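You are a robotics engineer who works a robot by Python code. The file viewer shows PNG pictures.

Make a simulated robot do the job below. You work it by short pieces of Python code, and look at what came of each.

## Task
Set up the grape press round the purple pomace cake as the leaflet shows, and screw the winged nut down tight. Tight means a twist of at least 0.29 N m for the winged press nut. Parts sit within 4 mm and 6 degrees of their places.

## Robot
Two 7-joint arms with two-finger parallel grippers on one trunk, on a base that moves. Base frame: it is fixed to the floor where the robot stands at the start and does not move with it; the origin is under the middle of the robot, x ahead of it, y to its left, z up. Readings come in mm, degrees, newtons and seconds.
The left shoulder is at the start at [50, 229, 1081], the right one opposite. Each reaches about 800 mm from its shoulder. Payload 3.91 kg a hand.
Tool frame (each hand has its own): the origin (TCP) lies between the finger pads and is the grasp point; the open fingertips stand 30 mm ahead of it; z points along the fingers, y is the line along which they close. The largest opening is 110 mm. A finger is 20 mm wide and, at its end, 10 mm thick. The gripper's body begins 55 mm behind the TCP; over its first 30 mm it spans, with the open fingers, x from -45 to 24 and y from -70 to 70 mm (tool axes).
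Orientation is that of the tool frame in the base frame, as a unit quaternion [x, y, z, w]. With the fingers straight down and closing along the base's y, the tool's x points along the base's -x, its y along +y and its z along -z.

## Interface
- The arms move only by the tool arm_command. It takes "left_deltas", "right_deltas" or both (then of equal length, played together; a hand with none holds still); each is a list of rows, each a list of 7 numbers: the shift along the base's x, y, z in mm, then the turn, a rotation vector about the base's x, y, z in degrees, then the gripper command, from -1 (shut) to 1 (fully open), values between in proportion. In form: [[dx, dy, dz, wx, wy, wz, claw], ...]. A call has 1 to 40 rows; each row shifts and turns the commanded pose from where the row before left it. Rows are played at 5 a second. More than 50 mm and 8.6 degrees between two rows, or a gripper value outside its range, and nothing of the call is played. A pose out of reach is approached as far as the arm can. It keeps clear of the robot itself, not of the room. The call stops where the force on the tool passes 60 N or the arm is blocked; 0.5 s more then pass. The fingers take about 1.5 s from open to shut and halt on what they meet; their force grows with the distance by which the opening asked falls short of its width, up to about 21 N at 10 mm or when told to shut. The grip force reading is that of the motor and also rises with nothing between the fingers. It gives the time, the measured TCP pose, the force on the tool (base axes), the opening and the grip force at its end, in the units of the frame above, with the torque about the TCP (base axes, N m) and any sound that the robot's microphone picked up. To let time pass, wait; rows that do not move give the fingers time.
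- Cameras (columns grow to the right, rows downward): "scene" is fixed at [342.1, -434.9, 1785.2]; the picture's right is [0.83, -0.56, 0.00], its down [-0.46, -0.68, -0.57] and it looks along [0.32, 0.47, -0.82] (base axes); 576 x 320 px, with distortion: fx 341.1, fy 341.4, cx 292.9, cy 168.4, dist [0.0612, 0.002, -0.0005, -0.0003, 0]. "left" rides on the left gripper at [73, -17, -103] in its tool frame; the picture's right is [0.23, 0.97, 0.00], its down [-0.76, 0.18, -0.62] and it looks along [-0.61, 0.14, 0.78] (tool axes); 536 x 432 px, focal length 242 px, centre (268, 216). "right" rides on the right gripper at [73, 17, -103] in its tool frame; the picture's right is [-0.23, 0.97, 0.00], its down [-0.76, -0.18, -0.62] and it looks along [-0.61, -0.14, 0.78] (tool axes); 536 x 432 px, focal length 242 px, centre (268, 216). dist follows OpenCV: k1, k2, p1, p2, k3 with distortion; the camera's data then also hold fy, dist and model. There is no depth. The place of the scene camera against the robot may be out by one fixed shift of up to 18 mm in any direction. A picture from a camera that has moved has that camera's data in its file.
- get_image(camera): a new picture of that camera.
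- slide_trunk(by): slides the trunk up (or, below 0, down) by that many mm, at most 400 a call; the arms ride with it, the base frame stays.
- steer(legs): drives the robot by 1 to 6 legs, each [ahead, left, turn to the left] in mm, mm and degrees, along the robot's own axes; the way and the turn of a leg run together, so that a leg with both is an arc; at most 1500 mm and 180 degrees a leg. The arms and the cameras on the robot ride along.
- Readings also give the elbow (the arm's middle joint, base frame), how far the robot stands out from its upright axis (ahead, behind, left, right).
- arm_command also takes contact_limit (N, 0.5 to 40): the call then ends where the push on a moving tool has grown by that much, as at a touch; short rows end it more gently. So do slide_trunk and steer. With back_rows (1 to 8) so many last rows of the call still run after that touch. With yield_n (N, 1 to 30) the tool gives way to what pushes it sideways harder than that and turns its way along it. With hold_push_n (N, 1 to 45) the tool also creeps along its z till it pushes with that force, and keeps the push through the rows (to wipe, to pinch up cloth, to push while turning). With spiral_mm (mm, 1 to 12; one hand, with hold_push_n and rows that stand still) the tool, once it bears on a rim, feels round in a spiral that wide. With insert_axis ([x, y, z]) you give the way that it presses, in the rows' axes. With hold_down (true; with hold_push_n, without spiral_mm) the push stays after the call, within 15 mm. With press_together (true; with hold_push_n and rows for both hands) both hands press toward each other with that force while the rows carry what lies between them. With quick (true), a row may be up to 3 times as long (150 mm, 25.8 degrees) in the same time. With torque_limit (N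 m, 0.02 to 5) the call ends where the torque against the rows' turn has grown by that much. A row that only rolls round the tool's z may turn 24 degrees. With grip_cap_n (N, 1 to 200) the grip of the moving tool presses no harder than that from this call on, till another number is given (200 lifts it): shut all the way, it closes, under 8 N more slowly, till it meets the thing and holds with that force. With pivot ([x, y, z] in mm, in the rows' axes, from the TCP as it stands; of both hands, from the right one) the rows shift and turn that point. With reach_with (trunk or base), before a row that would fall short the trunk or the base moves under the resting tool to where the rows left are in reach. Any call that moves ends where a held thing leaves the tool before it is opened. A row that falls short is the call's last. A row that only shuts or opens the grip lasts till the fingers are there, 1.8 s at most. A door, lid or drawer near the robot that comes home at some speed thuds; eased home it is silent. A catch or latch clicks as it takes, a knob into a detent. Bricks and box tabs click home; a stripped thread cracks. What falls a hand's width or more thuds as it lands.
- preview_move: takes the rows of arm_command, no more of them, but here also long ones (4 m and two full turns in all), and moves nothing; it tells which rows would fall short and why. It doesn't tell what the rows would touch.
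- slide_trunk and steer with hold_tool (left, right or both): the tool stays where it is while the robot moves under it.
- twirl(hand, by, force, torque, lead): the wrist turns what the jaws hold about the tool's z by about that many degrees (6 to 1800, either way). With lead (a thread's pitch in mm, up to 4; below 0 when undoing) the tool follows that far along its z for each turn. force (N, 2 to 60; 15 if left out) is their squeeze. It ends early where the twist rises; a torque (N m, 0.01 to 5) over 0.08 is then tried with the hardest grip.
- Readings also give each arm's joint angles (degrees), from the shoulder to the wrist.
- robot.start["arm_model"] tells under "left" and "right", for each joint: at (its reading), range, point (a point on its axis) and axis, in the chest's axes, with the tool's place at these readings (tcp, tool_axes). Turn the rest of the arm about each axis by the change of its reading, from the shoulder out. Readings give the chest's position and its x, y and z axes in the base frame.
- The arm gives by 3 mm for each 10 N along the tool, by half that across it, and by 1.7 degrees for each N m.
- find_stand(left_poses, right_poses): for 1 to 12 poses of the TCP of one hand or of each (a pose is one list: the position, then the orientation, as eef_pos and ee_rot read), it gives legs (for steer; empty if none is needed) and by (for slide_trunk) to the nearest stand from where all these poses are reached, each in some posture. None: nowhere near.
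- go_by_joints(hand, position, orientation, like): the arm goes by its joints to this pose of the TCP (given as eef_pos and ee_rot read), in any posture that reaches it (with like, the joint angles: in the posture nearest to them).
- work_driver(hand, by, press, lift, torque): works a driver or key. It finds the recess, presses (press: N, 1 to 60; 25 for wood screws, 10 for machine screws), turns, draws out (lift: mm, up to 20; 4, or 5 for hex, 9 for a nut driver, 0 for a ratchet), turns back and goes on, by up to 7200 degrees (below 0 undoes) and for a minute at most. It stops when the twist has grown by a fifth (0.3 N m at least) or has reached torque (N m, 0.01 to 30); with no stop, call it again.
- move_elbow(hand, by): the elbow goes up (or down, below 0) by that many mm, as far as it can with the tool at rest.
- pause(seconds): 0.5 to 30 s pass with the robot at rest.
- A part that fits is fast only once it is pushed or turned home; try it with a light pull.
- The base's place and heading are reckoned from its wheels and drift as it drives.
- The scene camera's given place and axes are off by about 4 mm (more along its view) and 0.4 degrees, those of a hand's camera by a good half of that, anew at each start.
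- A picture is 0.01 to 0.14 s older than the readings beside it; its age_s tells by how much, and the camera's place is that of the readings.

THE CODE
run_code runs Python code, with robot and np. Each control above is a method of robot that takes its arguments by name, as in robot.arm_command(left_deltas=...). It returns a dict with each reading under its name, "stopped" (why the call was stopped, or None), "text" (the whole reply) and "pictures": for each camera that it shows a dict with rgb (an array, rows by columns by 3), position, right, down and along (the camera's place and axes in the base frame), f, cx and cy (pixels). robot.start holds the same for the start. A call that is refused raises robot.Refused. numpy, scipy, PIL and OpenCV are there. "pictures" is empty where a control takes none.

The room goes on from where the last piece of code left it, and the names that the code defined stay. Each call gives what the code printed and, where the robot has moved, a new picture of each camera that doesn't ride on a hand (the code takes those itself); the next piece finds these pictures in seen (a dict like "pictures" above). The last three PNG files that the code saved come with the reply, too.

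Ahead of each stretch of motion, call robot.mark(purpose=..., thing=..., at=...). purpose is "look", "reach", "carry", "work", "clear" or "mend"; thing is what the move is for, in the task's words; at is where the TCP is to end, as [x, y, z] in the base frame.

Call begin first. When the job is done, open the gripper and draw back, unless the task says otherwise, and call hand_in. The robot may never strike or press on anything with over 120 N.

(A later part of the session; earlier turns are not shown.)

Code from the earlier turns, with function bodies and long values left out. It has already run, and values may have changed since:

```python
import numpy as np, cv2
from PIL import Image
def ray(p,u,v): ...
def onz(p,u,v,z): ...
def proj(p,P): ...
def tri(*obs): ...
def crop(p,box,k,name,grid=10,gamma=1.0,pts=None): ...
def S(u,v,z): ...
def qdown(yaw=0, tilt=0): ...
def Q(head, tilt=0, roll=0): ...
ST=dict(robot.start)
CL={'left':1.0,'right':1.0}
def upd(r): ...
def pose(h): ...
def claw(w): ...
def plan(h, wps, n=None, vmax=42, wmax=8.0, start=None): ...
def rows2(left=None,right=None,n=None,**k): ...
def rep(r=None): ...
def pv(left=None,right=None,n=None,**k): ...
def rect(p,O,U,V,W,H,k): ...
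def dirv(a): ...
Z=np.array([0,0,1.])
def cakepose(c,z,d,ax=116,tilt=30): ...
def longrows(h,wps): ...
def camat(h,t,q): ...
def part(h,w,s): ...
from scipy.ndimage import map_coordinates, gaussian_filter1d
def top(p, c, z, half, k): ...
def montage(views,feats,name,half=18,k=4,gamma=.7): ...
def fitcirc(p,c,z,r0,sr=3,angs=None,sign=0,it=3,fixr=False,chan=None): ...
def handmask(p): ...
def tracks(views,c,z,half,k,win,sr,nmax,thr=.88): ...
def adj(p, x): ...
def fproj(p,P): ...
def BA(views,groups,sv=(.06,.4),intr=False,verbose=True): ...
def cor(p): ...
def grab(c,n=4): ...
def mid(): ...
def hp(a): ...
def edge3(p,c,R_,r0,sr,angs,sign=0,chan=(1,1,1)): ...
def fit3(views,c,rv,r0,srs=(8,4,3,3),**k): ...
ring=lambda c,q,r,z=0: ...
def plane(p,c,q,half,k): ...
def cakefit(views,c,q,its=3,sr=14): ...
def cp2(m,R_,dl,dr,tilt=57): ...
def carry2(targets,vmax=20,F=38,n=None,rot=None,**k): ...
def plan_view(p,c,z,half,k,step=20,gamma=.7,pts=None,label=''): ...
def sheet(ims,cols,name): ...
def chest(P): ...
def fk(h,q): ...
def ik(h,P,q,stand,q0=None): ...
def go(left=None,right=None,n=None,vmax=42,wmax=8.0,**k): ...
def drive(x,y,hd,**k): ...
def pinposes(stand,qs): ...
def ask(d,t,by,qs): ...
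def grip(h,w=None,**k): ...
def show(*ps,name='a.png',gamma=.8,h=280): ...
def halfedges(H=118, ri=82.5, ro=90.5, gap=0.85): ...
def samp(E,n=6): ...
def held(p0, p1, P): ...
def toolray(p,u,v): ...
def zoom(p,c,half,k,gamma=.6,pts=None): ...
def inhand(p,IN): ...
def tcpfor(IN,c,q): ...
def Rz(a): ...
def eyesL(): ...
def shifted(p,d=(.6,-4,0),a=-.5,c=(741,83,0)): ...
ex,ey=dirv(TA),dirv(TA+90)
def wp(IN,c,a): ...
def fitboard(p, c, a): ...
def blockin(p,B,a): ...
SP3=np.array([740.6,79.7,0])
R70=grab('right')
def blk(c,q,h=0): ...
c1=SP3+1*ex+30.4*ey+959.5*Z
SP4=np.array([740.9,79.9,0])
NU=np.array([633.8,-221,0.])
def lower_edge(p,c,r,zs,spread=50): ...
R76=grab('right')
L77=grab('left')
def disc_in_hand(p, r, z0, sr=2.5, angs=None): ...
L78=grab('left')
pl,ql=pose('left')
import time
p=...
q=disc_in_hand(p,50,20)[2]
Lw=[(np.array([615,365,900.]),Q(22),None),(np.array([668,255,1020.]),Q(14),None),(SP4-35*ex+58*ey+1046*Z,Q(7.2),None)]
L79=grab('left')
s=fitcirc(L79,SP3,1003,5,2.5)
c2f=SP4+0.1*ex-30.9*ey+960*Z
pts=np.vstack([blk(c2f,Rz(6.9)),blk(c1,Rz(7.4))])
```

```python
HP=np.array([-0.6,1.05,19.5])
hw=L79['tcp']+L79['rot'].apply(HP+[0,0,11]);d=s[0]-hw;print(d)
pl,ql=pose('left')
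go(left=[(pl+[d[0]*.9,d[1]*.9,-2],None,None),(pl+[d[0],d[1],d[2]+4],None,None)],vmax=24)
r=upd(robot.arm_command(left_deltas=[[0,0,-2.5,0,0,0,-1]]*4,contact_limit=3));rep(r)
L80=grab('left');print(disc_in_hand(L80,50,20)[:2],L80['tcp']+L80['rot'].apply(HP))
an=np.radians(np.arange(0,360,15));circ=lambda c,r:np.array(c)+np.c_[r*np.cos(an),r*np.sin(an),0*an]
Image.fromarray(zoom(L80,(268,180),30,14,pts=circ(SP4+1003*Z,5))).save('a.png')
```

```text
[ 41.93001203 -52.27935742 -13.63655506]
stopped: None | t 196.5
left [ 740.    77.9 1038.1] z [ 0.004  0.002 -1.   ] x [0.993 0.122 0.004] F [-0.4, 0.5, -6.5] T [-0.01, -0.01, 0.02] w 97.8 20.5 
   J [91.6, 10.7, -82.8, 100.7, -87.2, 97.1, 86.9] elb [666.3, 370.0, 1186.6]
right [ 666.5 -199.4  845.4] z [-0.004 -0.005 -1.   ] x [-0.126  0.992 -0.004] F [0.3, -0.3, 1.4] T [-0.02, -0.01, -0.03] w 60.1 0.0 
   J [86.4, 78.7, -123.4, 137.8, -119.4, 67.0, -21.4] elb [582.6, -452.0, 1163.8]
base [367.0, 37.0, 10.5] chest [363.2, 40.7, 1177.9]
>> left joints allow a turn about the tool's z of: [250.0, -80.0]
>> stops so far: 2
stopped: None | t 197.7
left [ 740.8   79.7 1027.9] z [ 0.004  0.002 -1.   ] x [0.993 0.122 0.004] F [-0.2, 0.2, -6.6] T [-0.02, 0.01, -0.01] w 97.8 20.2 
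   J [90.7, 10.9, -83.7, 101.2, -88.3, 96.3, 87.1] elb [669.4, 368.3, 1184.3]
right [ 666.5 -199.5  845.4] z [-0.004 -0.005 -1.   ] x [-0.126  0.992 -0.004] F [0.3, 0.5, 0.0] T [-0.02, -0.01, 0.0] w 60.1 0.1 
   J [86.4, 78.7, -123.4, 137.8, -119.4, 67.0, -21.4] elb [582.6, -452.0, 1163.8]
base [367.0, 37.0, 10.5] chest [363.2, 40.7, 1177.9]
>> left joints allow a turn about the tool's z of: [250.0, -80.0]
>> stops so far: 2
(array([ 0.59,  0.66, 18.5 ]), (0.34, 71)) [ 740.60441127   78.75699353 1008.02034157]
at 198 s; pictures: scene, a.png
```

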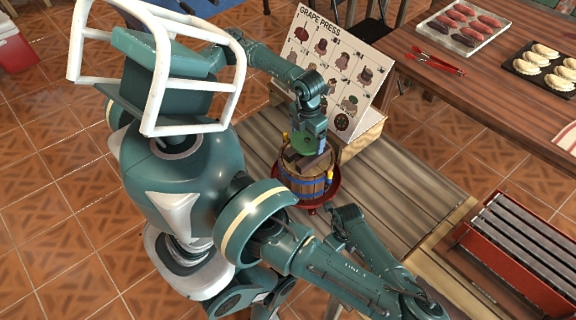

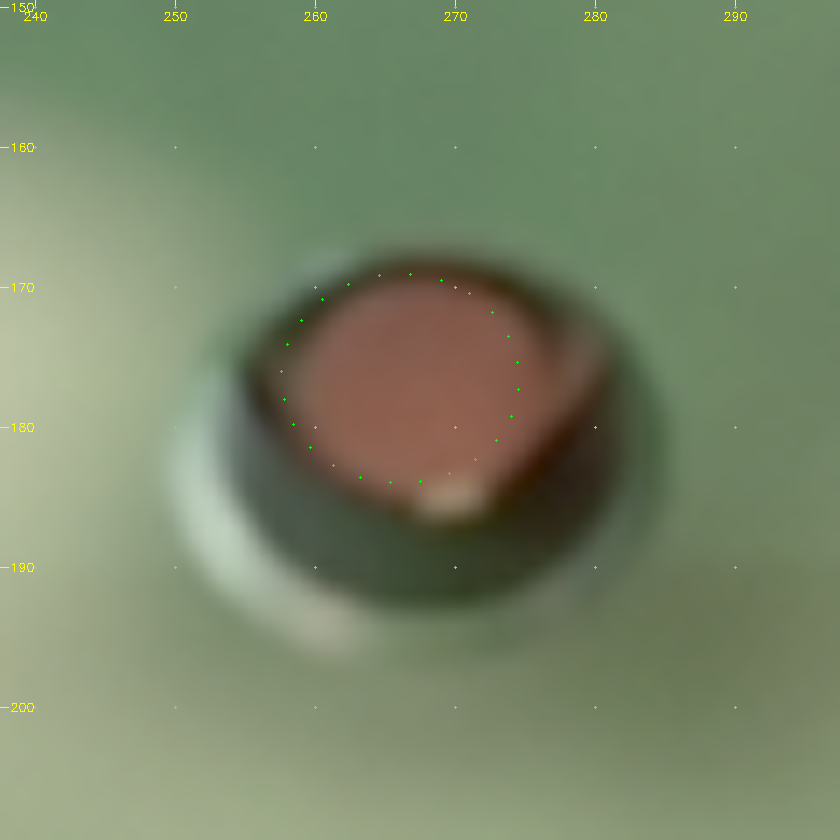

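```python
r=upd(robot.arm_command(left_deltas=[[0,0,-4.5,0,0,0,-1]]*7+[[0,0,-2,0,0,0,-1]]*6,contact_limit=4));rep(r)
L81=grab('left');print(disc_in_hand(L81,50,20)[:2],L81['tcp']+L81['rot'].apply(HP),fitcirc(L81,SP3,1003,5,2.5))
show(L81)
```

```text
stopped: stopped in row 11 (left hand): the force on the tool changed by as much as was asked; the commanded pose now lies on the row's line, as far along as the tool got | t 200.4
left [740.2  80.  991.6] z [ 0.004  0.002 -1.   ] x [0.993 0.122 0.004] F [-0.2, 0.4, -6.1] T [0.03, -0.02, 0.02] w 97.8 21.1 
   J [87.5, 11.2, -86.7, 101.7, -92.0, 93.3, 87.0] elb [666.2, 370.5, 1166.6]
right [ 666.4 -199.5  845.4] z [-0.004 -0.005 -1.   ] x [-0.126  0.992 -0.004] F [-0.3, 0.1, -0.3] T [0.01, 0.07, -0.01] w 60.1 0.0 
   J [86.4, 78.7, -123.4, 137.8, -119.4, 67.0, -21.4] elb [582.6, -452.0, 1163.8]
base [367.0, 37.0, 10.5] chest [363.1, 40.7, 1177.8]
>> left joints allow a turn about the tool's z of: [250.0, -90.0]
>> stops so far: 2
>> stopped in row 11 (left hand): the force on the tool changed by as much as was asked; the commanded pose now lies on the row's line, as far along as the tool got
(array([-0.64,  0.99, 19.11]), (0.3, 68)) [739.89151226  79.43380235 971.96095718] (array([ 740.82,   79.68, 1003.  ]), 4.78, 0.0, 72)
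at 200 s; pictures: scene, a.png
```

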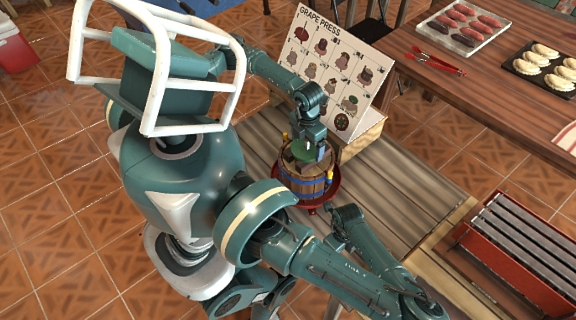

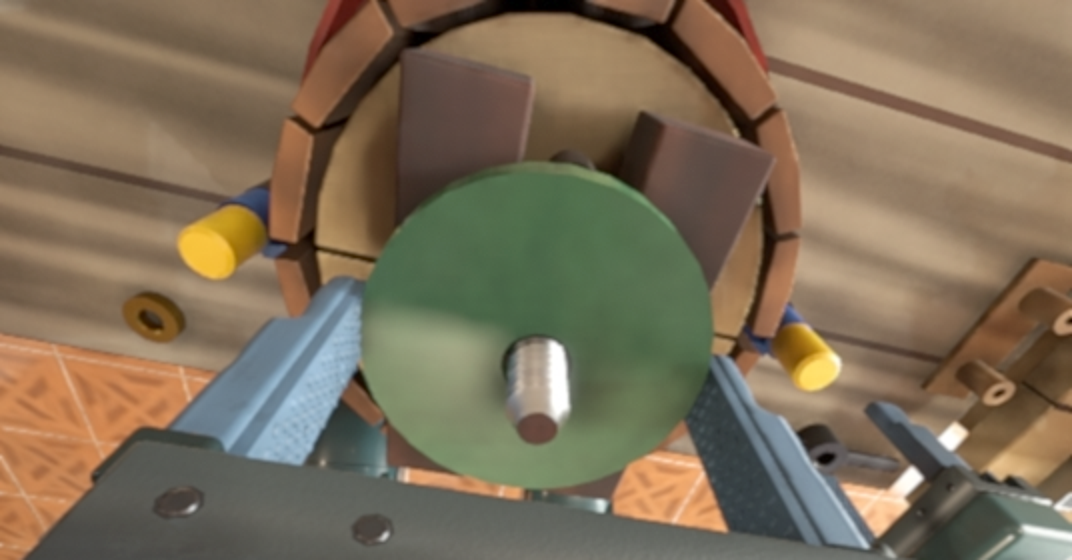

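```python
r=upd(robot.arm_command(left_deltas=[[0.5,0.1,-1.8,0,0,0,-1]]));print(ST['left_contact_force'],pose('left')[0])
robot.mark(purpose='clear',thing='green plate',at=[741.,80.,1045.])
grip('left',110)
L82=grab('left');w=disc_in_hand(L82,50,20);print(w[:2],L82['tcp']+L82['rot'].apply(w[0]),fitcirc(L82,SP3,1003,5,2.5))
WA=np.array([567.2,311,0.])
pl,ql=pose('left')
Lw=[(pl+[0,0,50],None,1.0),(pl+[-30,85,55],Q(10),1.0),(np.array([650,280,950.]),Q(18),claw(60)),(np.array([590,315,860.]),Q(22),claw(56)),(WA+825*Z,Q(22),claw(56))]
pv(left=Lw);pv(left=Lw+[(WA+791*Z,Q(22),claw(56))])
show(L82)
```

```text
[-1.8, 1.6, -0.6] [740.4  79.5 992.1]
stopped: None | t 201.9
left [740.7  79.4 992.3] z [ 0.004  0.    -1.   ] x [0.993 0.122 0.004] F [0.1, 0.4, -0.1] T [-0.03, 0.01, -0.01] w 109.8 0.1 
   J [87.5, 11.1, -86.7, 101.4, -92.1, 93.3, 86.8] elb [665.0, 371.1, 1165.7]
right [ 666.3 -199.5  845.5] z [-0.004 -0.005 -1.   ] x [-0.126  0.992 -0.004] F [-0.7, 0.1, -0.6] T [0.02, -0.02, 0.01] w 60.1 0.1 
   J [86.4, 78.7, -123.4, 137.8, -119.4, 67.0, -21.4] elb [582.6, -452.0, 1163.8]
base [367.0, 37.0, 10.5] chest [362.9, 40.7, 1178.0]
>> left joints allow a turn about the tool's z of: [250.0, -90.0]
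>> stops so far: 2
(array([-0.88,  0.88, 19.35]), (0.21, 67)) [739.88669502  78.7159899  972.34712737] (array([ 740.11,   79.2 , 1003.  ]), 4.76, 0.02, 72)
14 rows: every row is in reach
15 rows: every row is in reach
at 202 s; pictures: scene, a.png
```

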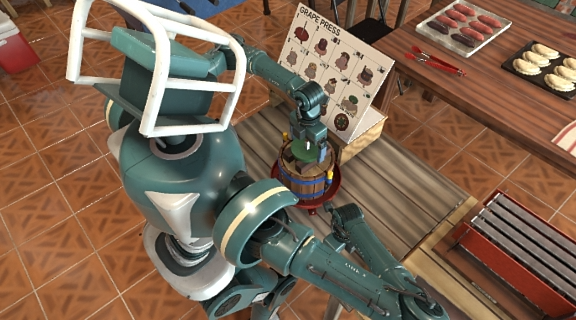

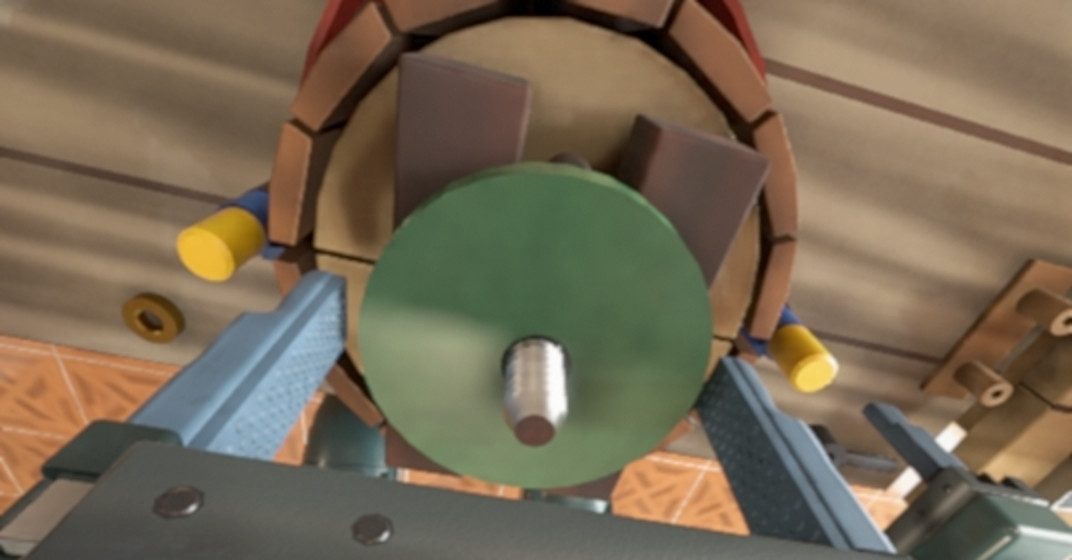

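```python
robot.mark(purpose='reach',thing='washer',at=[567.,311.,791.])
go(left=Lw)
L83=grab('left')
for z in (769,771): print(fitcirc(L83,WA,z,18,2.5),fitcirc(L83,WA,z,8.3,1.5),L83['tcp'])
show(L83)
```

```text
stopped: None | t 205.2
left [568.2 311.3 821.4] z [-0.004  0.001 -1.   ] x [ 0.926  0.377 -0.004] F [0.4, -0.1, 0.2] T [-0.02, -0.01, -0.01] w 55.1 0.1 
   J [60.1, 66.1, -100.7, 137.1, -127.1, 74.6, 89.1] elb [443.0, 565.7, 1101.8]
right [ 666.2 -199.5  845.5] z [-0.004 -0.005 -1.   ] x [-0.126  0.992 -0.004] F [-0.5, -0.7, -0.1] T [0.01, 0.03, 0.0] w 60.1 0.1 
   J [86.3, 78.7, -123.4, 137.8, -119.4, 67.0, -21.4] elb [582.6, -452.0, 1163.8]
base [367.0, 37.0, 10.5] chest [362.8, 40.7, 1178.1]
>> left joints allow a turn about the tool's z of: [270.0, -90.0]
>> stops so far: 2
(array([566.52, 309.94, 769.  ]), 18.26, 0.11, 67) (array([567.19, 309.92, 769.  ]), 8.56, 0.19, 72) [568.92797439 311.43498806 821.21364708]
(array([567.32, 310.48, 771.  ]), 18.02, 0.1, 66) (array([567.99, 310.47, 771.  ]), 8.45, 0.19, 72) [568.92797439 311.43498806 821.21364708]
at 205 s; pictures: scene, a.png
```

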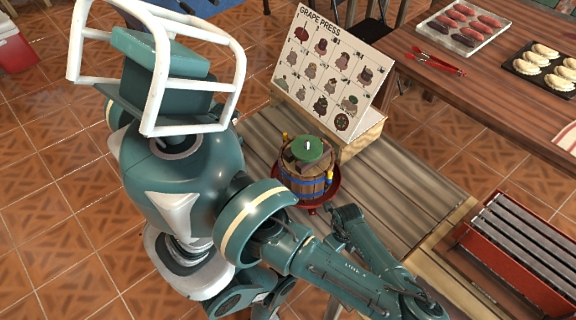

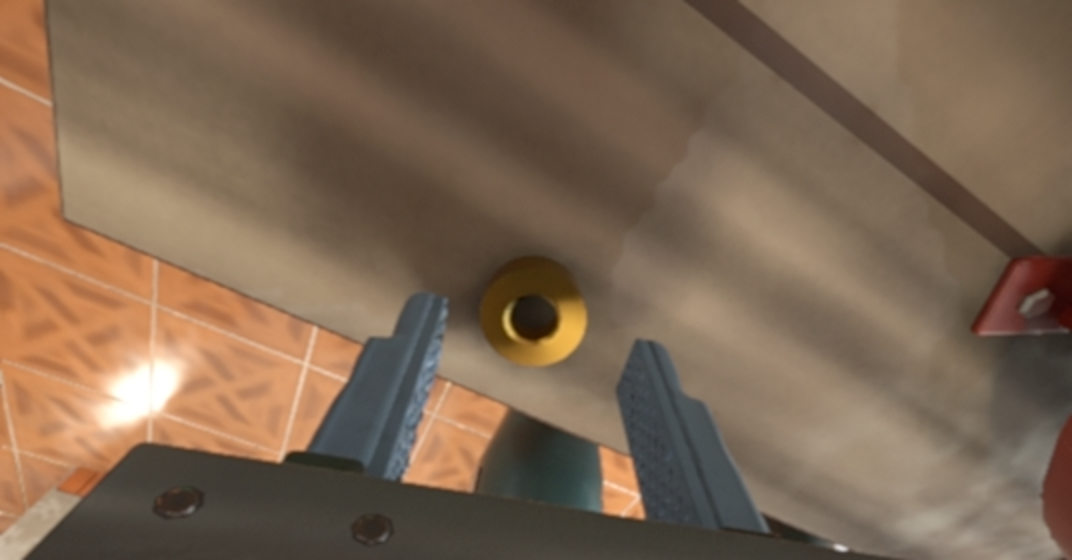

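```python
pl,ql=pose('left')
go(left=[(pl+[-1.6,-0.6,-29.2],None,claw(48))],n=4)
L84=grab('left');w=disc_in_hand(L84,18,21);print(w[:2])
if abs(w[0][2]-21)<2.5 and np.abs(w[0][:2]).max()<2.5:
    grip('left')
    L85=grab('left');print(disc_in_hand(L85,18,21)[:2])
    show(L84,L85)
else: show(L84)
```

```text
stopped: None | t 206.3
left [566.3 309.9 793.6] z [-0.002  0.002 -1.   ] x [ 0.926  0.377 -0.002] F [0.2, 0.5, -0.5] T [-0.02, -0.01, -0.01] w 48.9 0.1 
   J [56.5, 64.3, -102.1, 133.7, -131.4, 71.8, 89.7] elb [445.6, 565.1, 1091.7]
right [ 666.3 -199.4  845.6] z [-0.004 -0.005 -1.   ] x [-0.126  0.992 -0.004] F [0.2, 1.2, -0.1] T [0.04, -0.02, 0.02] w 60.1 0.1 
   J [86.4, 78.7, -123.4, 137.8, -119.4, 67.0, -21.4] elb [582.6, -452.0, 1163.8]
base [367.0, 37.0, 10.5] chest [362.9, 40.7, 1178.1]
>> left joints allow a turn about the tool's z of: [280.0, -90.0]
>> stops so far: 2
(array([ 0.74,  0.29, 23.42]), (0.2, 71))
stopped: None | t 207.1
left [566.3 309.9 793.8] z [-0.002  0.002 -1.   ] x [ 0.926  0.377 -0.002] F [0.2, -0.3, 0.9] T [0.01, 0.0, -0.04] w 35.3 21.1 
   J [56.5, 64.3, -102.1, 133.7, -131.4, 71.8, 89.7] elb [445.6, 565.1, 1091.7]
right [ 666.2 -199.5  845.5] z [-0.004 -0.005 -1.   ] x [-0.126  0.992 -0.004] F [0.1, -0.7, 0.5] T [0.04, -0.04, -0.02] w 60.1 0.1 
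   J [86.4, 78.7, -123.4, 137.8, -119.4, 67.0, -21.4] elb [582.6, -452.0, 1163.8]
base [367.0, 37.0, 10.5] chest [362.8, 40.7, 1178.1]
>> left joints allow a turn about the tool's z of: [280.0, -90.0]
>> stops so far: 2
(array([ 0.71,  1.29, 23.7 ]), (0.15, 68))
at 207 s; pictures: scene, a.png
```

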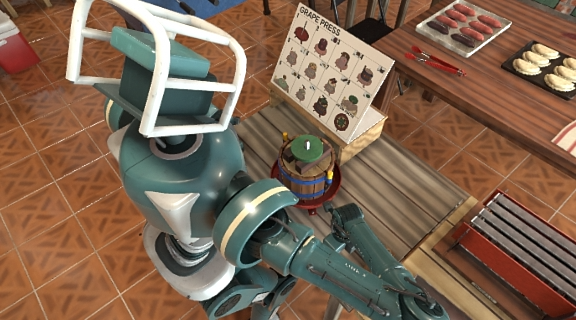

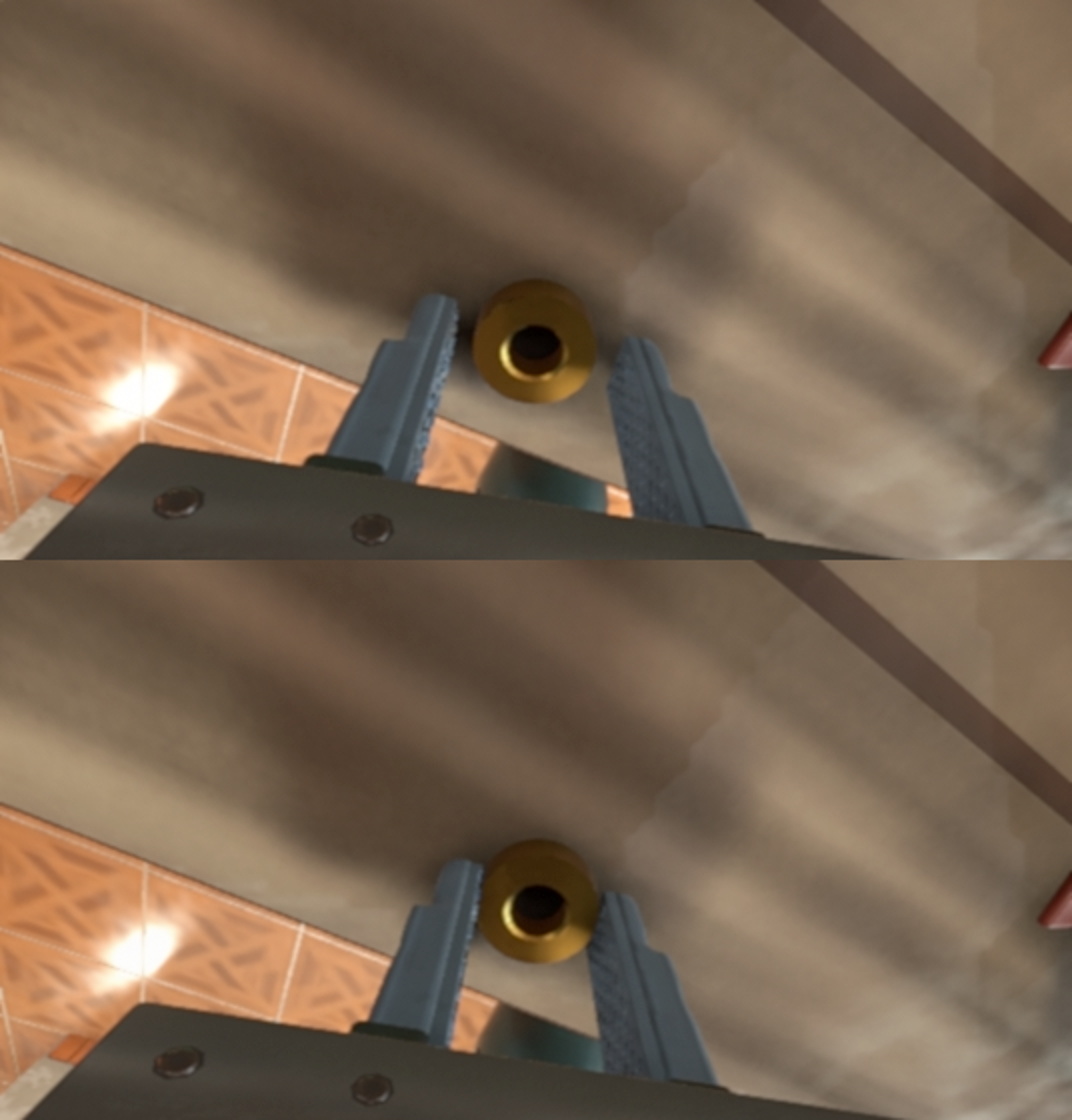

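```python
robot.mark(purpose='carry',thing='washer',at=[741.,80.,1006.])
pl,ql=pose('left')
go(left=[(pl+[4,0,28],None,None)],right=[(NU+826*Z,Q(97),claw(60))],n=4)
L86=grab('left');print(disc_in_hand(L86,18,23)[:2])
R86=grab('right')
for z in (786,788,790): print(fitcirc(R86,NU,z,18,2.5),fitcirc(R86,NU,z,8,1.5))
print(R86['tcp'],disc_in_hand(R86,18,38)[:2])
show(L86,R86)
wing=lambda c,a,z,r=5.5:np.array([c[:3]*[1,1,0]+s*dirv(a)+t*dirv(a+90)+z*Z for s in np.arange(-75,76,7.5) for t in(-r,r)])
sheet([plan_view(p,NU,780,90,4,pts=wing(NU,97,780)) for p in (R76,R86)],2,'b.png')
```

```text
stopped: None | t 208.3
left [569.  310.7 820.1] z [-0.002  0.002 -1.   ] x [ 0.926  0.377 -0.002] F [0.8, 0.1, -0.6] T [0.01, 0.0, 0.03] w 35.3 21.4 
   J [59.2, 65.9, -99.7, 136.9, -127.2, 75.0, 89.0] elb [442.1, 567.1, 1102.3]
right [ 634.3 -219.1  825.7] z [-0.004 -0.005 -1.   ] x [-0.127  0.992 -0.004] F [-0.4, 0.9, -1.0] T [0.02, -0.04, -0.02] w 60.1 0.1 
   J [81.6, 84.7, -126.6, 139.9, -127.7, 63.8, -22.3] elb [552.6, -470.2, 1160.7]
base [367.0, 37.0, 10.5] chest [362.8, 40.7, 1178.1]
>> left joints allow a turn about the tool's z of: [270.0, -90.0]
>> right joints allow a turn about the tool's z of: [190.0, -150.0]
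>> stops so far: 2
(array([ 0.3 ,  1.36, 24.53]), (0.1, 70))
(array([ 632.8 , -221.87,  786.  ]), 18.19, 0.1, 71) (array([ 633.24, -222.18,  786.  ]), 9.1, 0.13, 72)
(array([ 632.9 , -220.82,  788.  ]), 17.93, 0.1, 72) (array([ 633.35, -221.13,  788.  ]), 8.98, 0.13, 72)
(array([ 633.02, -219.76,  790.  ]), 17.68, 0.1, 72) (array([ 633.46, -220.07,  790.  ]), 8.85, 0.13, 72)
[ 634.20675269 -220.16950469  825.62686407] (array([-0.8 , -1.27, 38.64]), (0.17, 72))
at 208 s; pictures: scene, a.png, b.png
```

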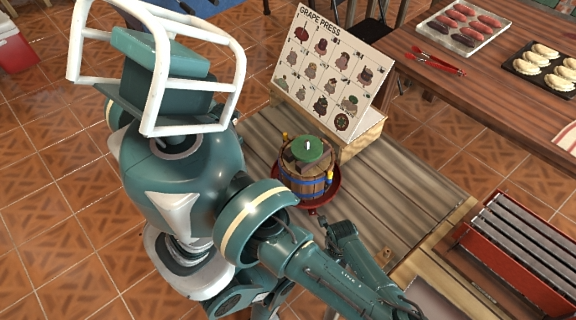

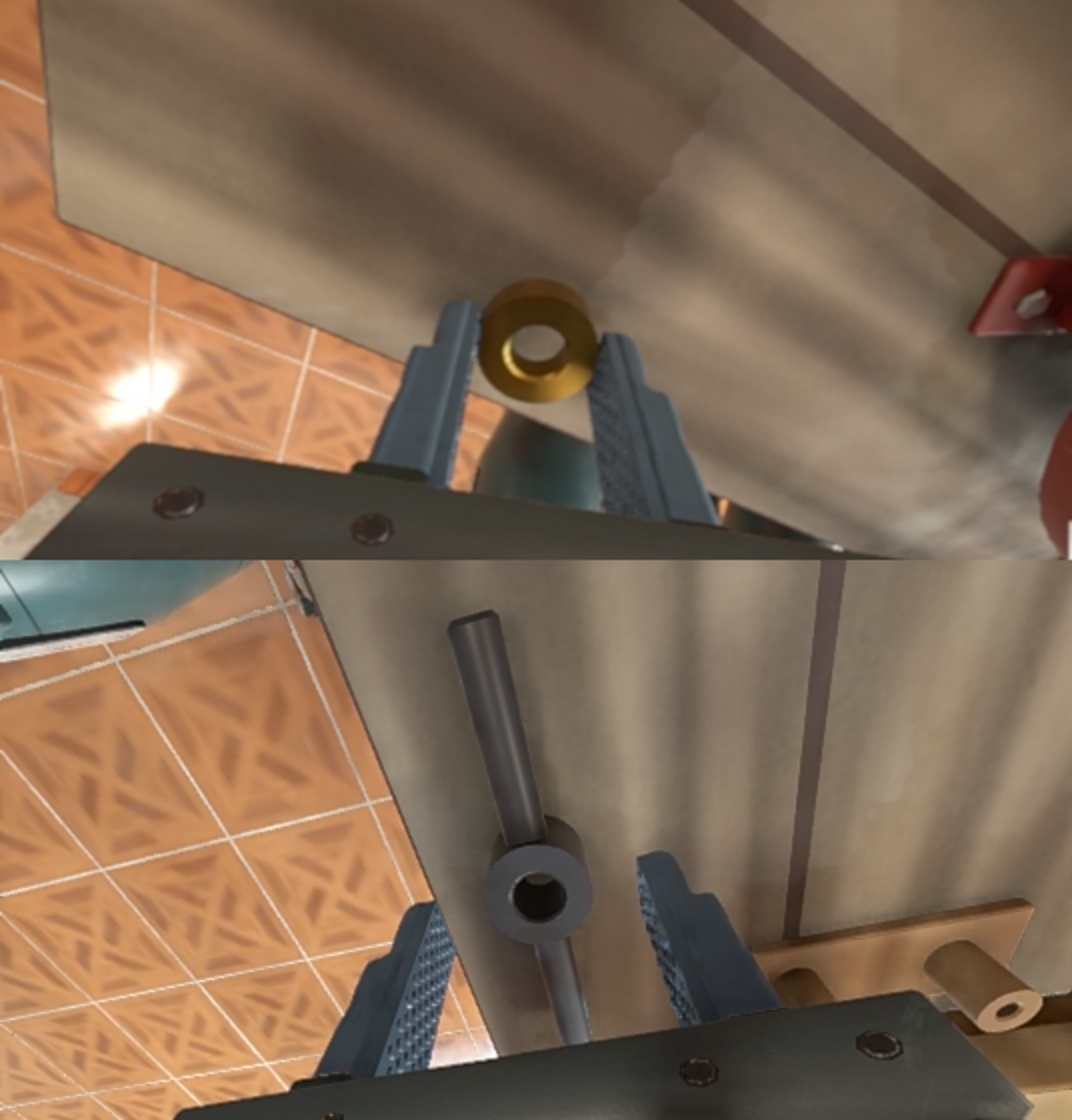

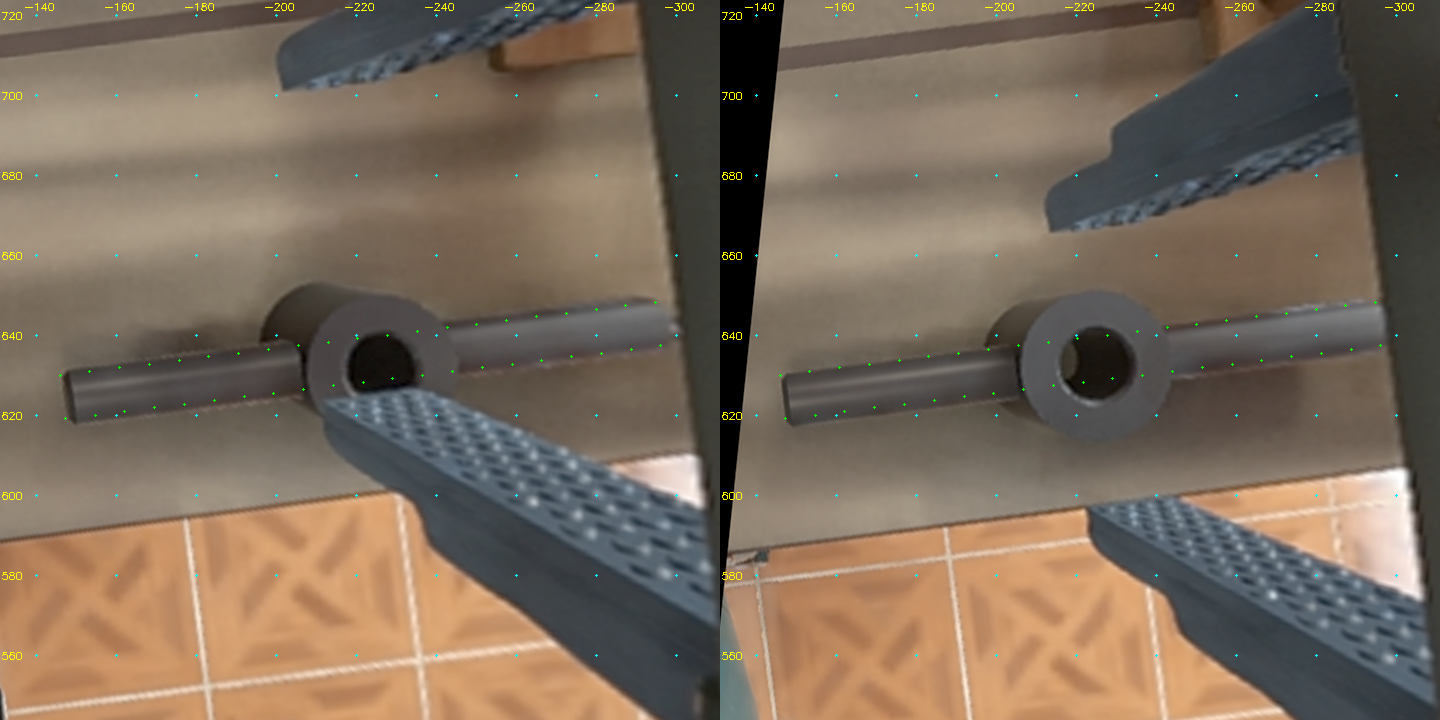

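```python
Lw=[(np.array([592,313,862.]),Q(22),None),(np.array([645,270,985.]),Q(16),None),(np.array([695,170,1048.]),Q(10),None),(SP4-14*ex+26*ey+1048*Z,Q(7.2),None)]
pv(left=Lw,vmax=34)
go(left=Lw,vmax=34)
L87=grab('left');w=disc_in_hand(L87,18,24);print(w[:2])
s=fitcirc(L87,SP3,1003,5,2.5);print(s,L87['tcp'],fitcirc(L87,SP3,972,50,2.5))
show(L87)
```

```text
14 rows: every row is in reach
stopped: None | t 211.6
left [ 723.2  103.5 1047. ] z [-0.004  0.002 -1.   ] x [ 0.992  0.126 -0.004] F [0.1, -0.1, -0.7] T [0.01, -0.01, 0.02] w 35.3 21.1 
   J [91.9, 15.6, -81.2, 106.6, -85.5, 98.5, 88.5] elb [658.1, 390.6, 1191.8]
right [ 634.3 -219.3  825.9] z [-0.     0.003 -1.   ] x [-0.126  0.992  0.003] F [0.6, 0.2, -0.7] T [-0.01, -0.03, 0.0] w 60.1 0.1 
   J [81.5, 85.1, -126.7, 139.9, -127.9, 63.3, -22.6] elb [546.5, -469.4, 1158.0]
base [367.0, 37.0, 10.5] chest [363.7, 40.4, 1177.4]
>> left joints allow a turn about the tool's z of: [260.0, -80.0]
>> stops so far: 2
(array([ 1.02,  0.91, 22.83]), (0.2, 66))
(array([ 739.42,   79.21, 1003.  ]), 4.93, 0.2, 65) [ 723.56599838  104.11200893 1047.60782179] (array([739.31,  78.74, 972.  ]), 50.28, 0.2, 61)
at 212 s; pictures: scene, a.png
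```

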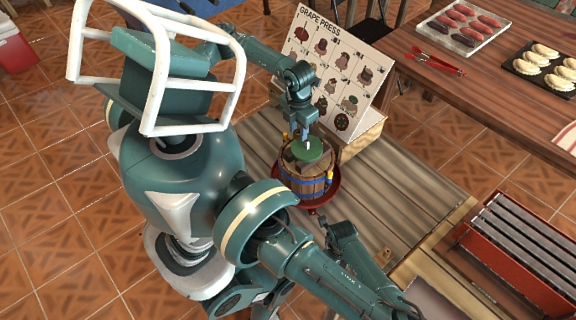

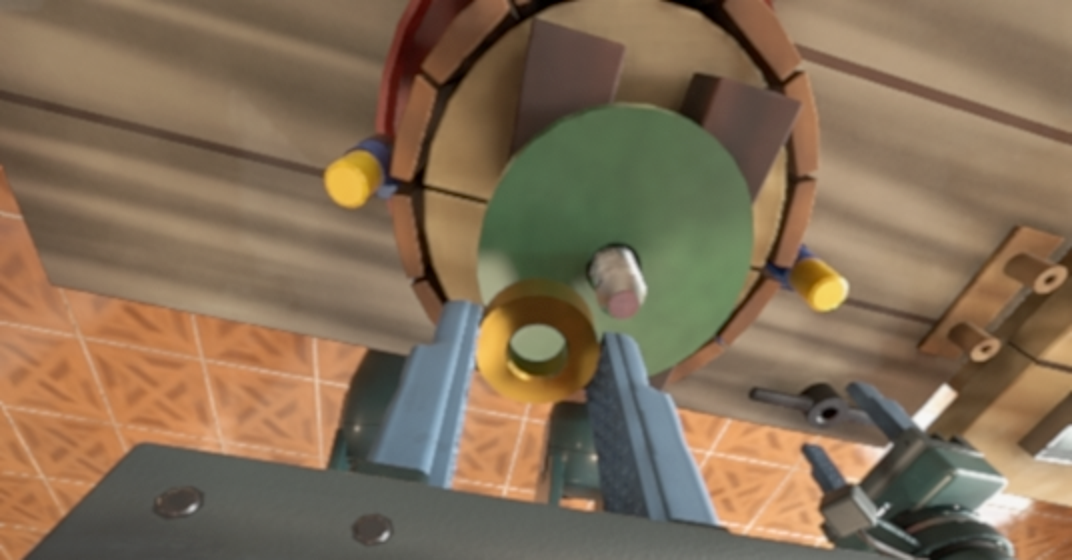

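```python
HW=np.array([0.7,1.2,23.5])
hw=L87['tcp']+L87['rot'].apply(HW+[0,0,10]);d=s[0]+[0.3,0.1,0]-hw;print(d)
pl,ql=pose('left')
go(left=[(pl+[d[0]*.9,d[1]*.9,-2],None,None),(pl+[d[0],d[1],d[2]+4],None,None)],n=4)
r=upd(robot.arm_command(left_deltas=[[0,0,-2.5,0,0,0,-1]]*4,contact_limit=2.5));rep(r)
L88=grab('left');print(disc_in_hand(L88,18,23)[:2],L88['tcp']+L88['rot'].apply(HW),fitcirc(L88,SP3,1003,5,1.5))
Image.fromarray(zoom(L88,(268,175),40,12,pts=circ(SP4+1003*Z,5))).save('a.png')
```

```text
[ 15.39197541 -23.75775363 -11.10395863]
stopped: None | t 212.6
left [ 738.8   80.9 1040.6] z [-0.004  0.002 -1.   ] x [ 0.992  0.128 -0.004] F [-0.7, -0.6, -2.2] T [-0.01, 0.01, 0.03] w 35.3 21.2 
   J [91.7, 10.8, -82.2, 100.7, -86.7, 97.8, 87.3] elb [666.1, 368.0, 1190.5]
right [ 634.3 -219.2  825.9] z [-0.     0.003 -1.   ] x [-0.126  0.992  0.003] F [-0.6, -0.3, -0.1] T [-0.01, 0.0, -0.01] w 60.1 0.1 
   J [81.5, 85.1, -126.7, 139.9, -127.9, 63.3, -22.6] elb [546.5, -469.4, 1158.0]
base [367.0, 37.0, 10.5] chest [363.8, 40.5, 1177.4]
>> left joints allow a turn about the tool's z of: [250.0, -80.0]
>> stops so far: 2
stopped: None | t 213.8
left [ 740.3   79.9 1031.3] z [-0.004  0.002 -1.   ] x [ 0.992  0.126 -0.004] F [-0.7, -0.4, -0.4] T [-0.03, 0.03, 0.0] w 35.3 20.9 
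   J [90.7, 10.9, -83.1, 101.0, -87.8, 96.9, 87.3] elb [665.0, 367.2, 1187.1]
right [ 634.3 -219.3  826. ] z [-0.     0.003 -1.   ] x [-0.126  0.992  0.003] F [0.3, -0.3, -0.8] T [0.0, 0.02, -0.01] w 60.1 0.1 
   J [81.5, 85.1, -126.7, 139.9, -127.9, 63.3, -22.6] elb [546.5, -469.4, 1158.0]
base [367.0, 37.0, 10.5] chest [363.7, 40.5, 1177.4]
>> left joints allow a turn about the tool's z of: [250.0, -80.0]
>> stops so far: 2
(array([ 0.89,  0.76, 23.14]), (0.1, 70)) [ 740.71524472   79.45378537 1007.88459567] (array([ 740.18,   79.53, 1003.  ]), 5.45, 0.13, 64)
at 214 s; pictures: scene, a.png
```

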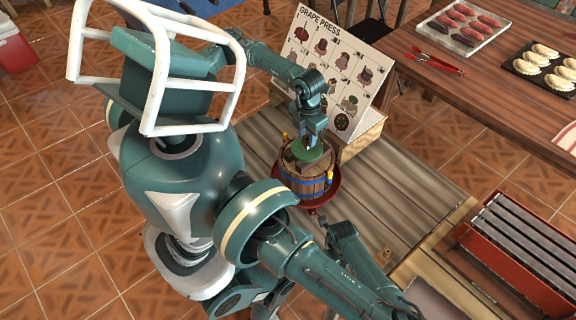

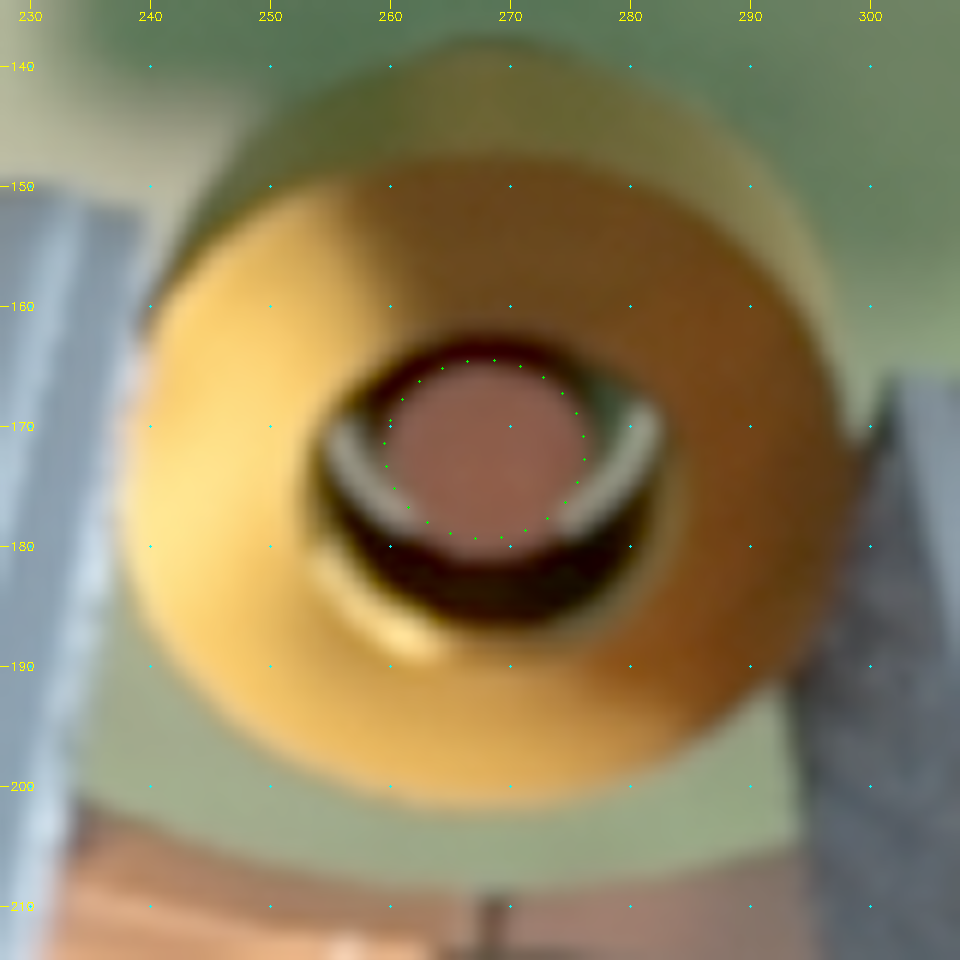

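```python
r=upd(robot.arm_command(left_deltas=[[-0.3,0,-4.2,0,0,0,-1]]+[[0,0,-4.2,0,0,0,-1]]*4+[[0,0,-1.6,0,0,0,-1]]*6,contact_limit=3));rep(r)
L89=grab('left');w=disc_in_hand(L89,18,23);print(w[:2],L89['tcp']+L89['rot'].apply(w[0]),fitcirc(L89,SP3,1003,5,1.5))
w=disc_in_hand(L89,50,33);print(w[:2],L89['tcp']+L89['rot'].apply(w[0]))
Image.fromarray(zoom(L89,(268,185),45,11,pts=circ(SP4+1003*Z,5))).save('a.png')
```

```text
stopped: stopped in row 9 (left hand): the force on the tool changed by as much as was asked; the commanded pose now lies on the row's line, as far along as the tool got | t 216.2
left [ 739.8   79.9 1008.6] z [-0.004  0.002 -1.   ] x [ 0.992  0.126 -0.004] F [-0.6, -0.4, 0.2] T [0.03, 0.03, 0.01] w 35.3 20.6 
   J [88.6, 11.2, -85.1, 101.6, -90.3, 94.9, 87.3] elb [669.7, 369.3, 1172.6]
right [ 634.3 -219.2  825.9] z [-0.     0.003 -1.   ] x [-0.126  0.992  0.003] F [-0.5, -0.1, -0.7] T [0.01, 0.02, -0.03] w 60.1 0.1 
   J [81.5, 85.1, -126.7, 139.9, -127.9, 63.3, -22.6] elb [546.5, -469.4, 1158.0]
base [367.0, 37.0, 10.5] chest [363.7, 40.5, 1177.3]
>> left joints allow a turn about the tool's z of: [250.0, -80.0]
>> stops so far: 2
>> stopped in row 9 (left hand): the force on the tool changed by as much as was asked; the commanded pose now lies on the row's line, as far along as the tool got
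(array([ 0.9 ,  0.77, 23.21]), (0.2, 71)) [740.82110473  79.10433638 985.08610694] (array([ 740.55,   78.05, 1003.  ]), 4.85, 0.1, 68)
(array([ 0.94,  2.08, 34.87]), (0.44, 63)) [740.98980682  77.82839072 973.42348278]
at 216 s; pictures: scene, a.png
```

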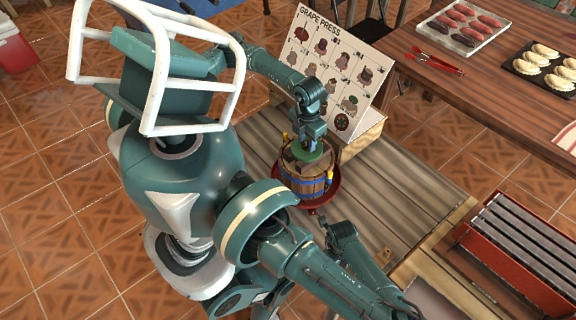

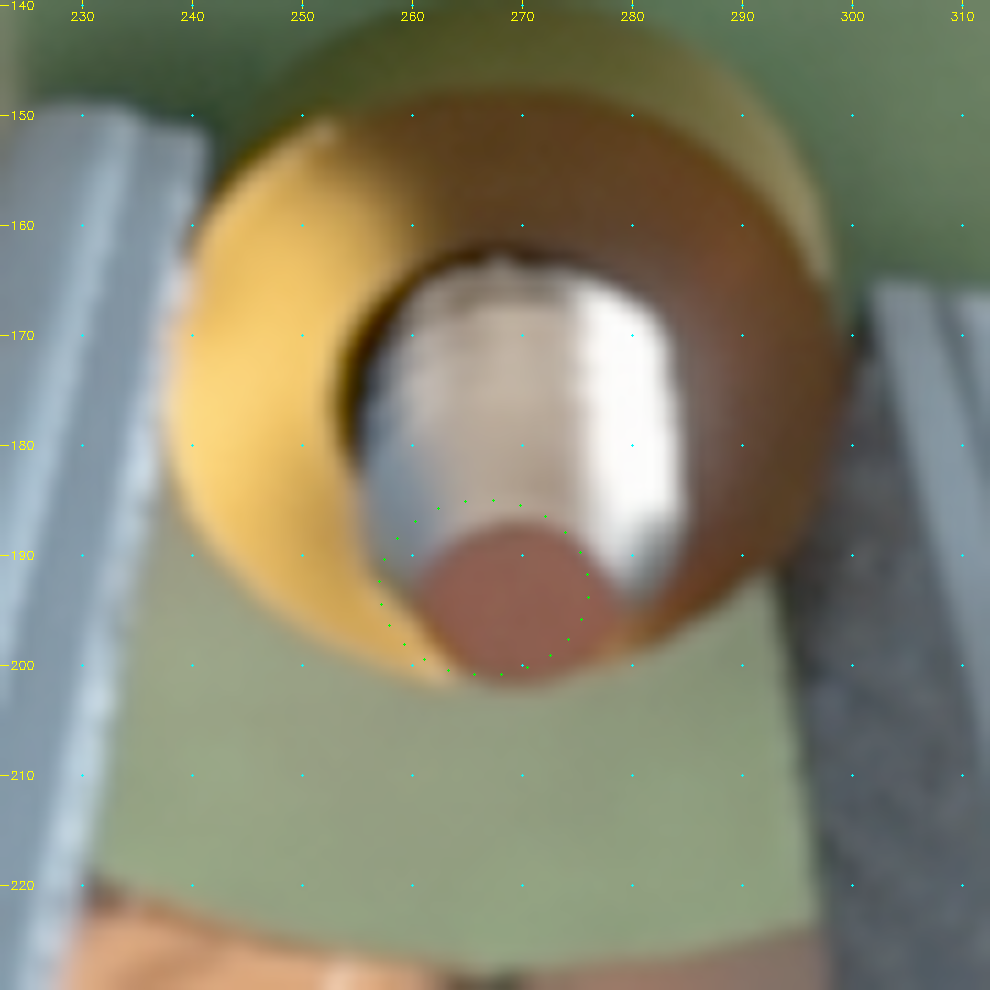

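```python
r=upd(robot.arm_command(left_deltas=[[0,-0.8,-0.6,0,0,0,-1],[0,0,0,0,0,0,claw(52)]]));CL['left']=claw(52);rep(r)
L90=grab('left');w=disc_in_hand(L90,18,23);print(w[:2],L90['tcp']+L90['rot'].apply(w[0]),fitcirc(L90,SP3,1003,5,1.5))
w=disc_in_hand(L90,50,33);print(w[:2],L90['tcp']+L90['rot'].apply(w[0]))
R90=grab('right');wn=disc_in_hand(R90,18,38);print(wn[:2],R90['tcp']+R90['rot'].apply(wn[0]))
pl,ql=pose('left')
Lw=[(pl+[0,0,42],None,None),(pl+[-5,80,48],Q(7.2,0,-12),None),(np.array([700,285,985.]),Q(7.2,0,-42),None)]
pv(left=Lw)
# thread pitch from earlier pictures
for nm in('R70','R36','R26','L9','L10'):
    try: print(nm,globals()[nm]['position'].round(0))
    except Exception as e: print(nm,e)
p=R70;o=p['position'];c=SP4;u=(o-c)*[1,1,0];u/=np.linalg.norm(u);v=np.cross(Z,u)
zs=np.arange(925,985,.1);an_=np.radians(np.arange(-70,71,1))
P=c+7*(np.cos(an_)[None,:,None]*u+np.sin(an_)[None,:,None]*v)+zs[:,None,None]*Z
uv=proj(p,P.reshape(-1,3));I=np.stack([map_coordinates(p['rgb'][...,j].astype(float),[uv[:,1],uv[:,0]],order=3) for j in range(3)],-1).reshape(len(zs),len(an_),3)
g=I[:,40:100].mean((1,2));g-=g.mean();per=np.arange(2,8,.02);A=[abs((g*np.hanning(len(g))*np.exp(2j*np.pi*zs/t)).sum()) for t in per];print('pitch',per[np.argmax(A)])
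Image.fromarray(I[::-1].clip(0,255).astype('u1')).save('b.png')
show(L90,R90)
```

```text
stopped: None | t 216.9
left [ 737.7   78.9 1007.2] z [-0.004  0.002 -1.   ] x [ 0.992  0.126 -0.004] F [0.2, 0.8, -0.5] T [0.02, -0.07, 0.03] w 52.4 0.0 
   J [88.5, 11.1, -85.2, 101.6, -90.4, 94.8, 87.4] elb [667.3, 371.1, 1170.3]
right [ 634.3 -219.2  826. ] z [-0.     0.003 -1.   ] x [-0.126  0.992  0.003] F [0.0, -0.4, 0.2] T [-0.02, 0.01, 0.02] w 60.1 0.1 
   J [81.5, 85.1, -126.7, 139.9, -127.9, 63.3, -22.6] elb [546.5, -469.4, 1158.0]
base [367.0, 37.0, 10.5] chest [363.7, 40.5, 1177.4]
>> left joints allow a turn about the tool's z of: [250.0, -80.0]
>> stops so far: 2
(array([ 1.24,  0.17, 22.73]), (0.1, 70)) [739.32299856  79.81526474 984.67841376] (array([ 739.22,   78.91, 1003.  ]), 4.83, 0.1, 66)
(array([ 1.55,  1.39, 34.02]), (0.3, 66)) [739.76548781  78.65976488 973.38604362]
(array([-0.51, -1.39, 38.24]), (0.1, 71)) [ 632.72665616 -220.55349836  787.94307362]
9 rows: every row is in reach
R70 [ 922. -169. 1104.]
R36 [ 664.  142. 1052.]
R26 [ 832.  171. 1043.]
L9 [747. 145. 982.]
L10 [751. 132. 984.]
pitch 4.000000000000002
at 217 s; pictures: scene, b.png, a.png
```

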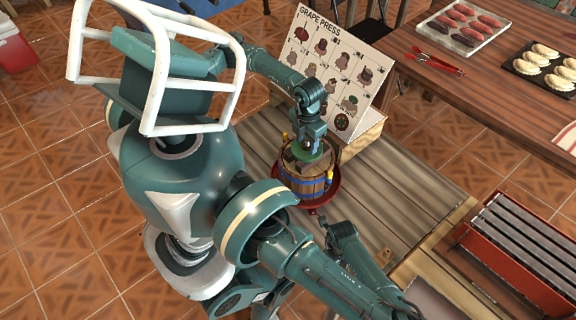

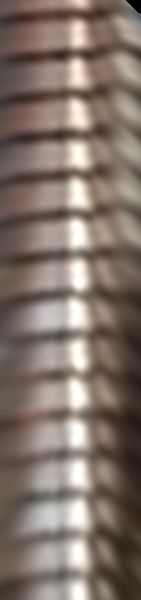

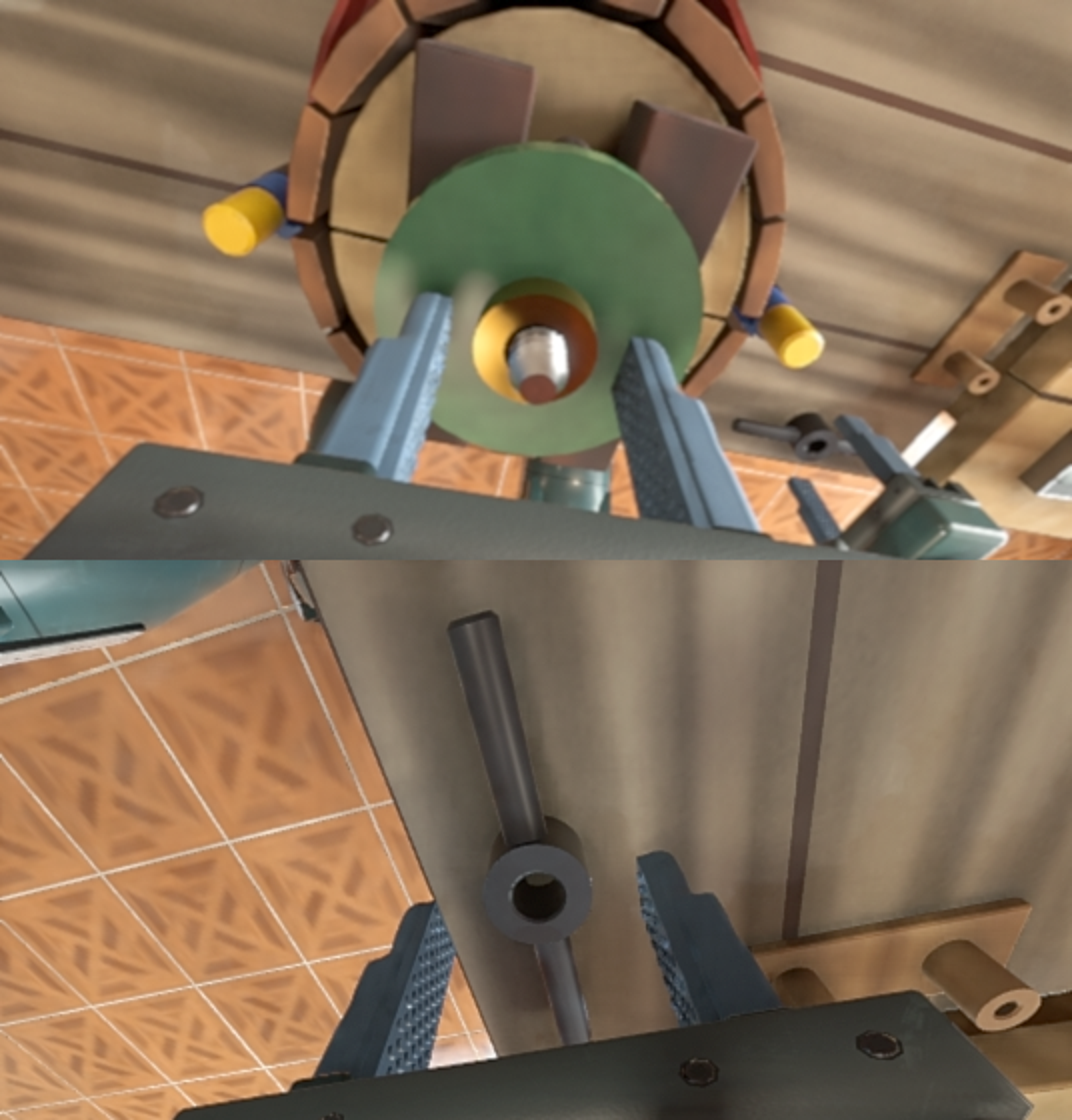

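```python
pr,qr=pose('right')
tg=pr+qr.apply([-0.6,-0.9,30.5])
robot.mark(purpose='reach',thing='winged press nut (left hand draws back)',at=[float(x) for x in tg])
go(left=Lw,right=[(tg,None,claw(50))])
R91=grab('right');wn=disc_in_hand(R91,18,8);print(wn[:2],R91['tcp']+R91['rot'].apply(wn[0]))
L91=grab('left')
show(L91,R91)
Image.fromarray(zoom(L91,proj(L91,[SP4+960*Z])[0],80,6)).save('b.png')
```

```text
stopped: None | t 219.1
left [700.3 284.8 984.3] z [ 0.085 -0.666 -0.741] x [0.992 0.125 0.001] F [0.3, 0.2, -1.2] T [-0.02, 0.01, -0.01] w 52.4 0.0 
   J [58.8, 69.6, -64.7, 119.0, -68.3, 63.4, 36.2] elb [430.1, 574.1, 1121.1]
right [ 633.1 -220.6  793.8] z [-0.     0.003 -1.   ] x [-0.126  0.992  0.003] F [-0.8, 0.0, -0.8] T [0.01, 0.03, 0.0] w 51.2 0.0 
   J [71.1, 81.6, -122.0, 135.7, -132.8, 59.4, -19.8] elb [562.5, -462.2, 1148.8]
base [367.0, 37.0, 10.5] chest [363.6, 42.0, 1177.5]
>> left joints allow a turn about the tool's z of: [210.0, -140.0]
>> right joints allow a turn about the tool's z of: [190.0, -150.0]
>> stops so far: 2
(array([0.01, 0.24, 6.88]), (0.1, 71)) [ 633.12569041 -221.07521183  787.30381107]
at 219 s; pictures: scene, a.png, b.png
```

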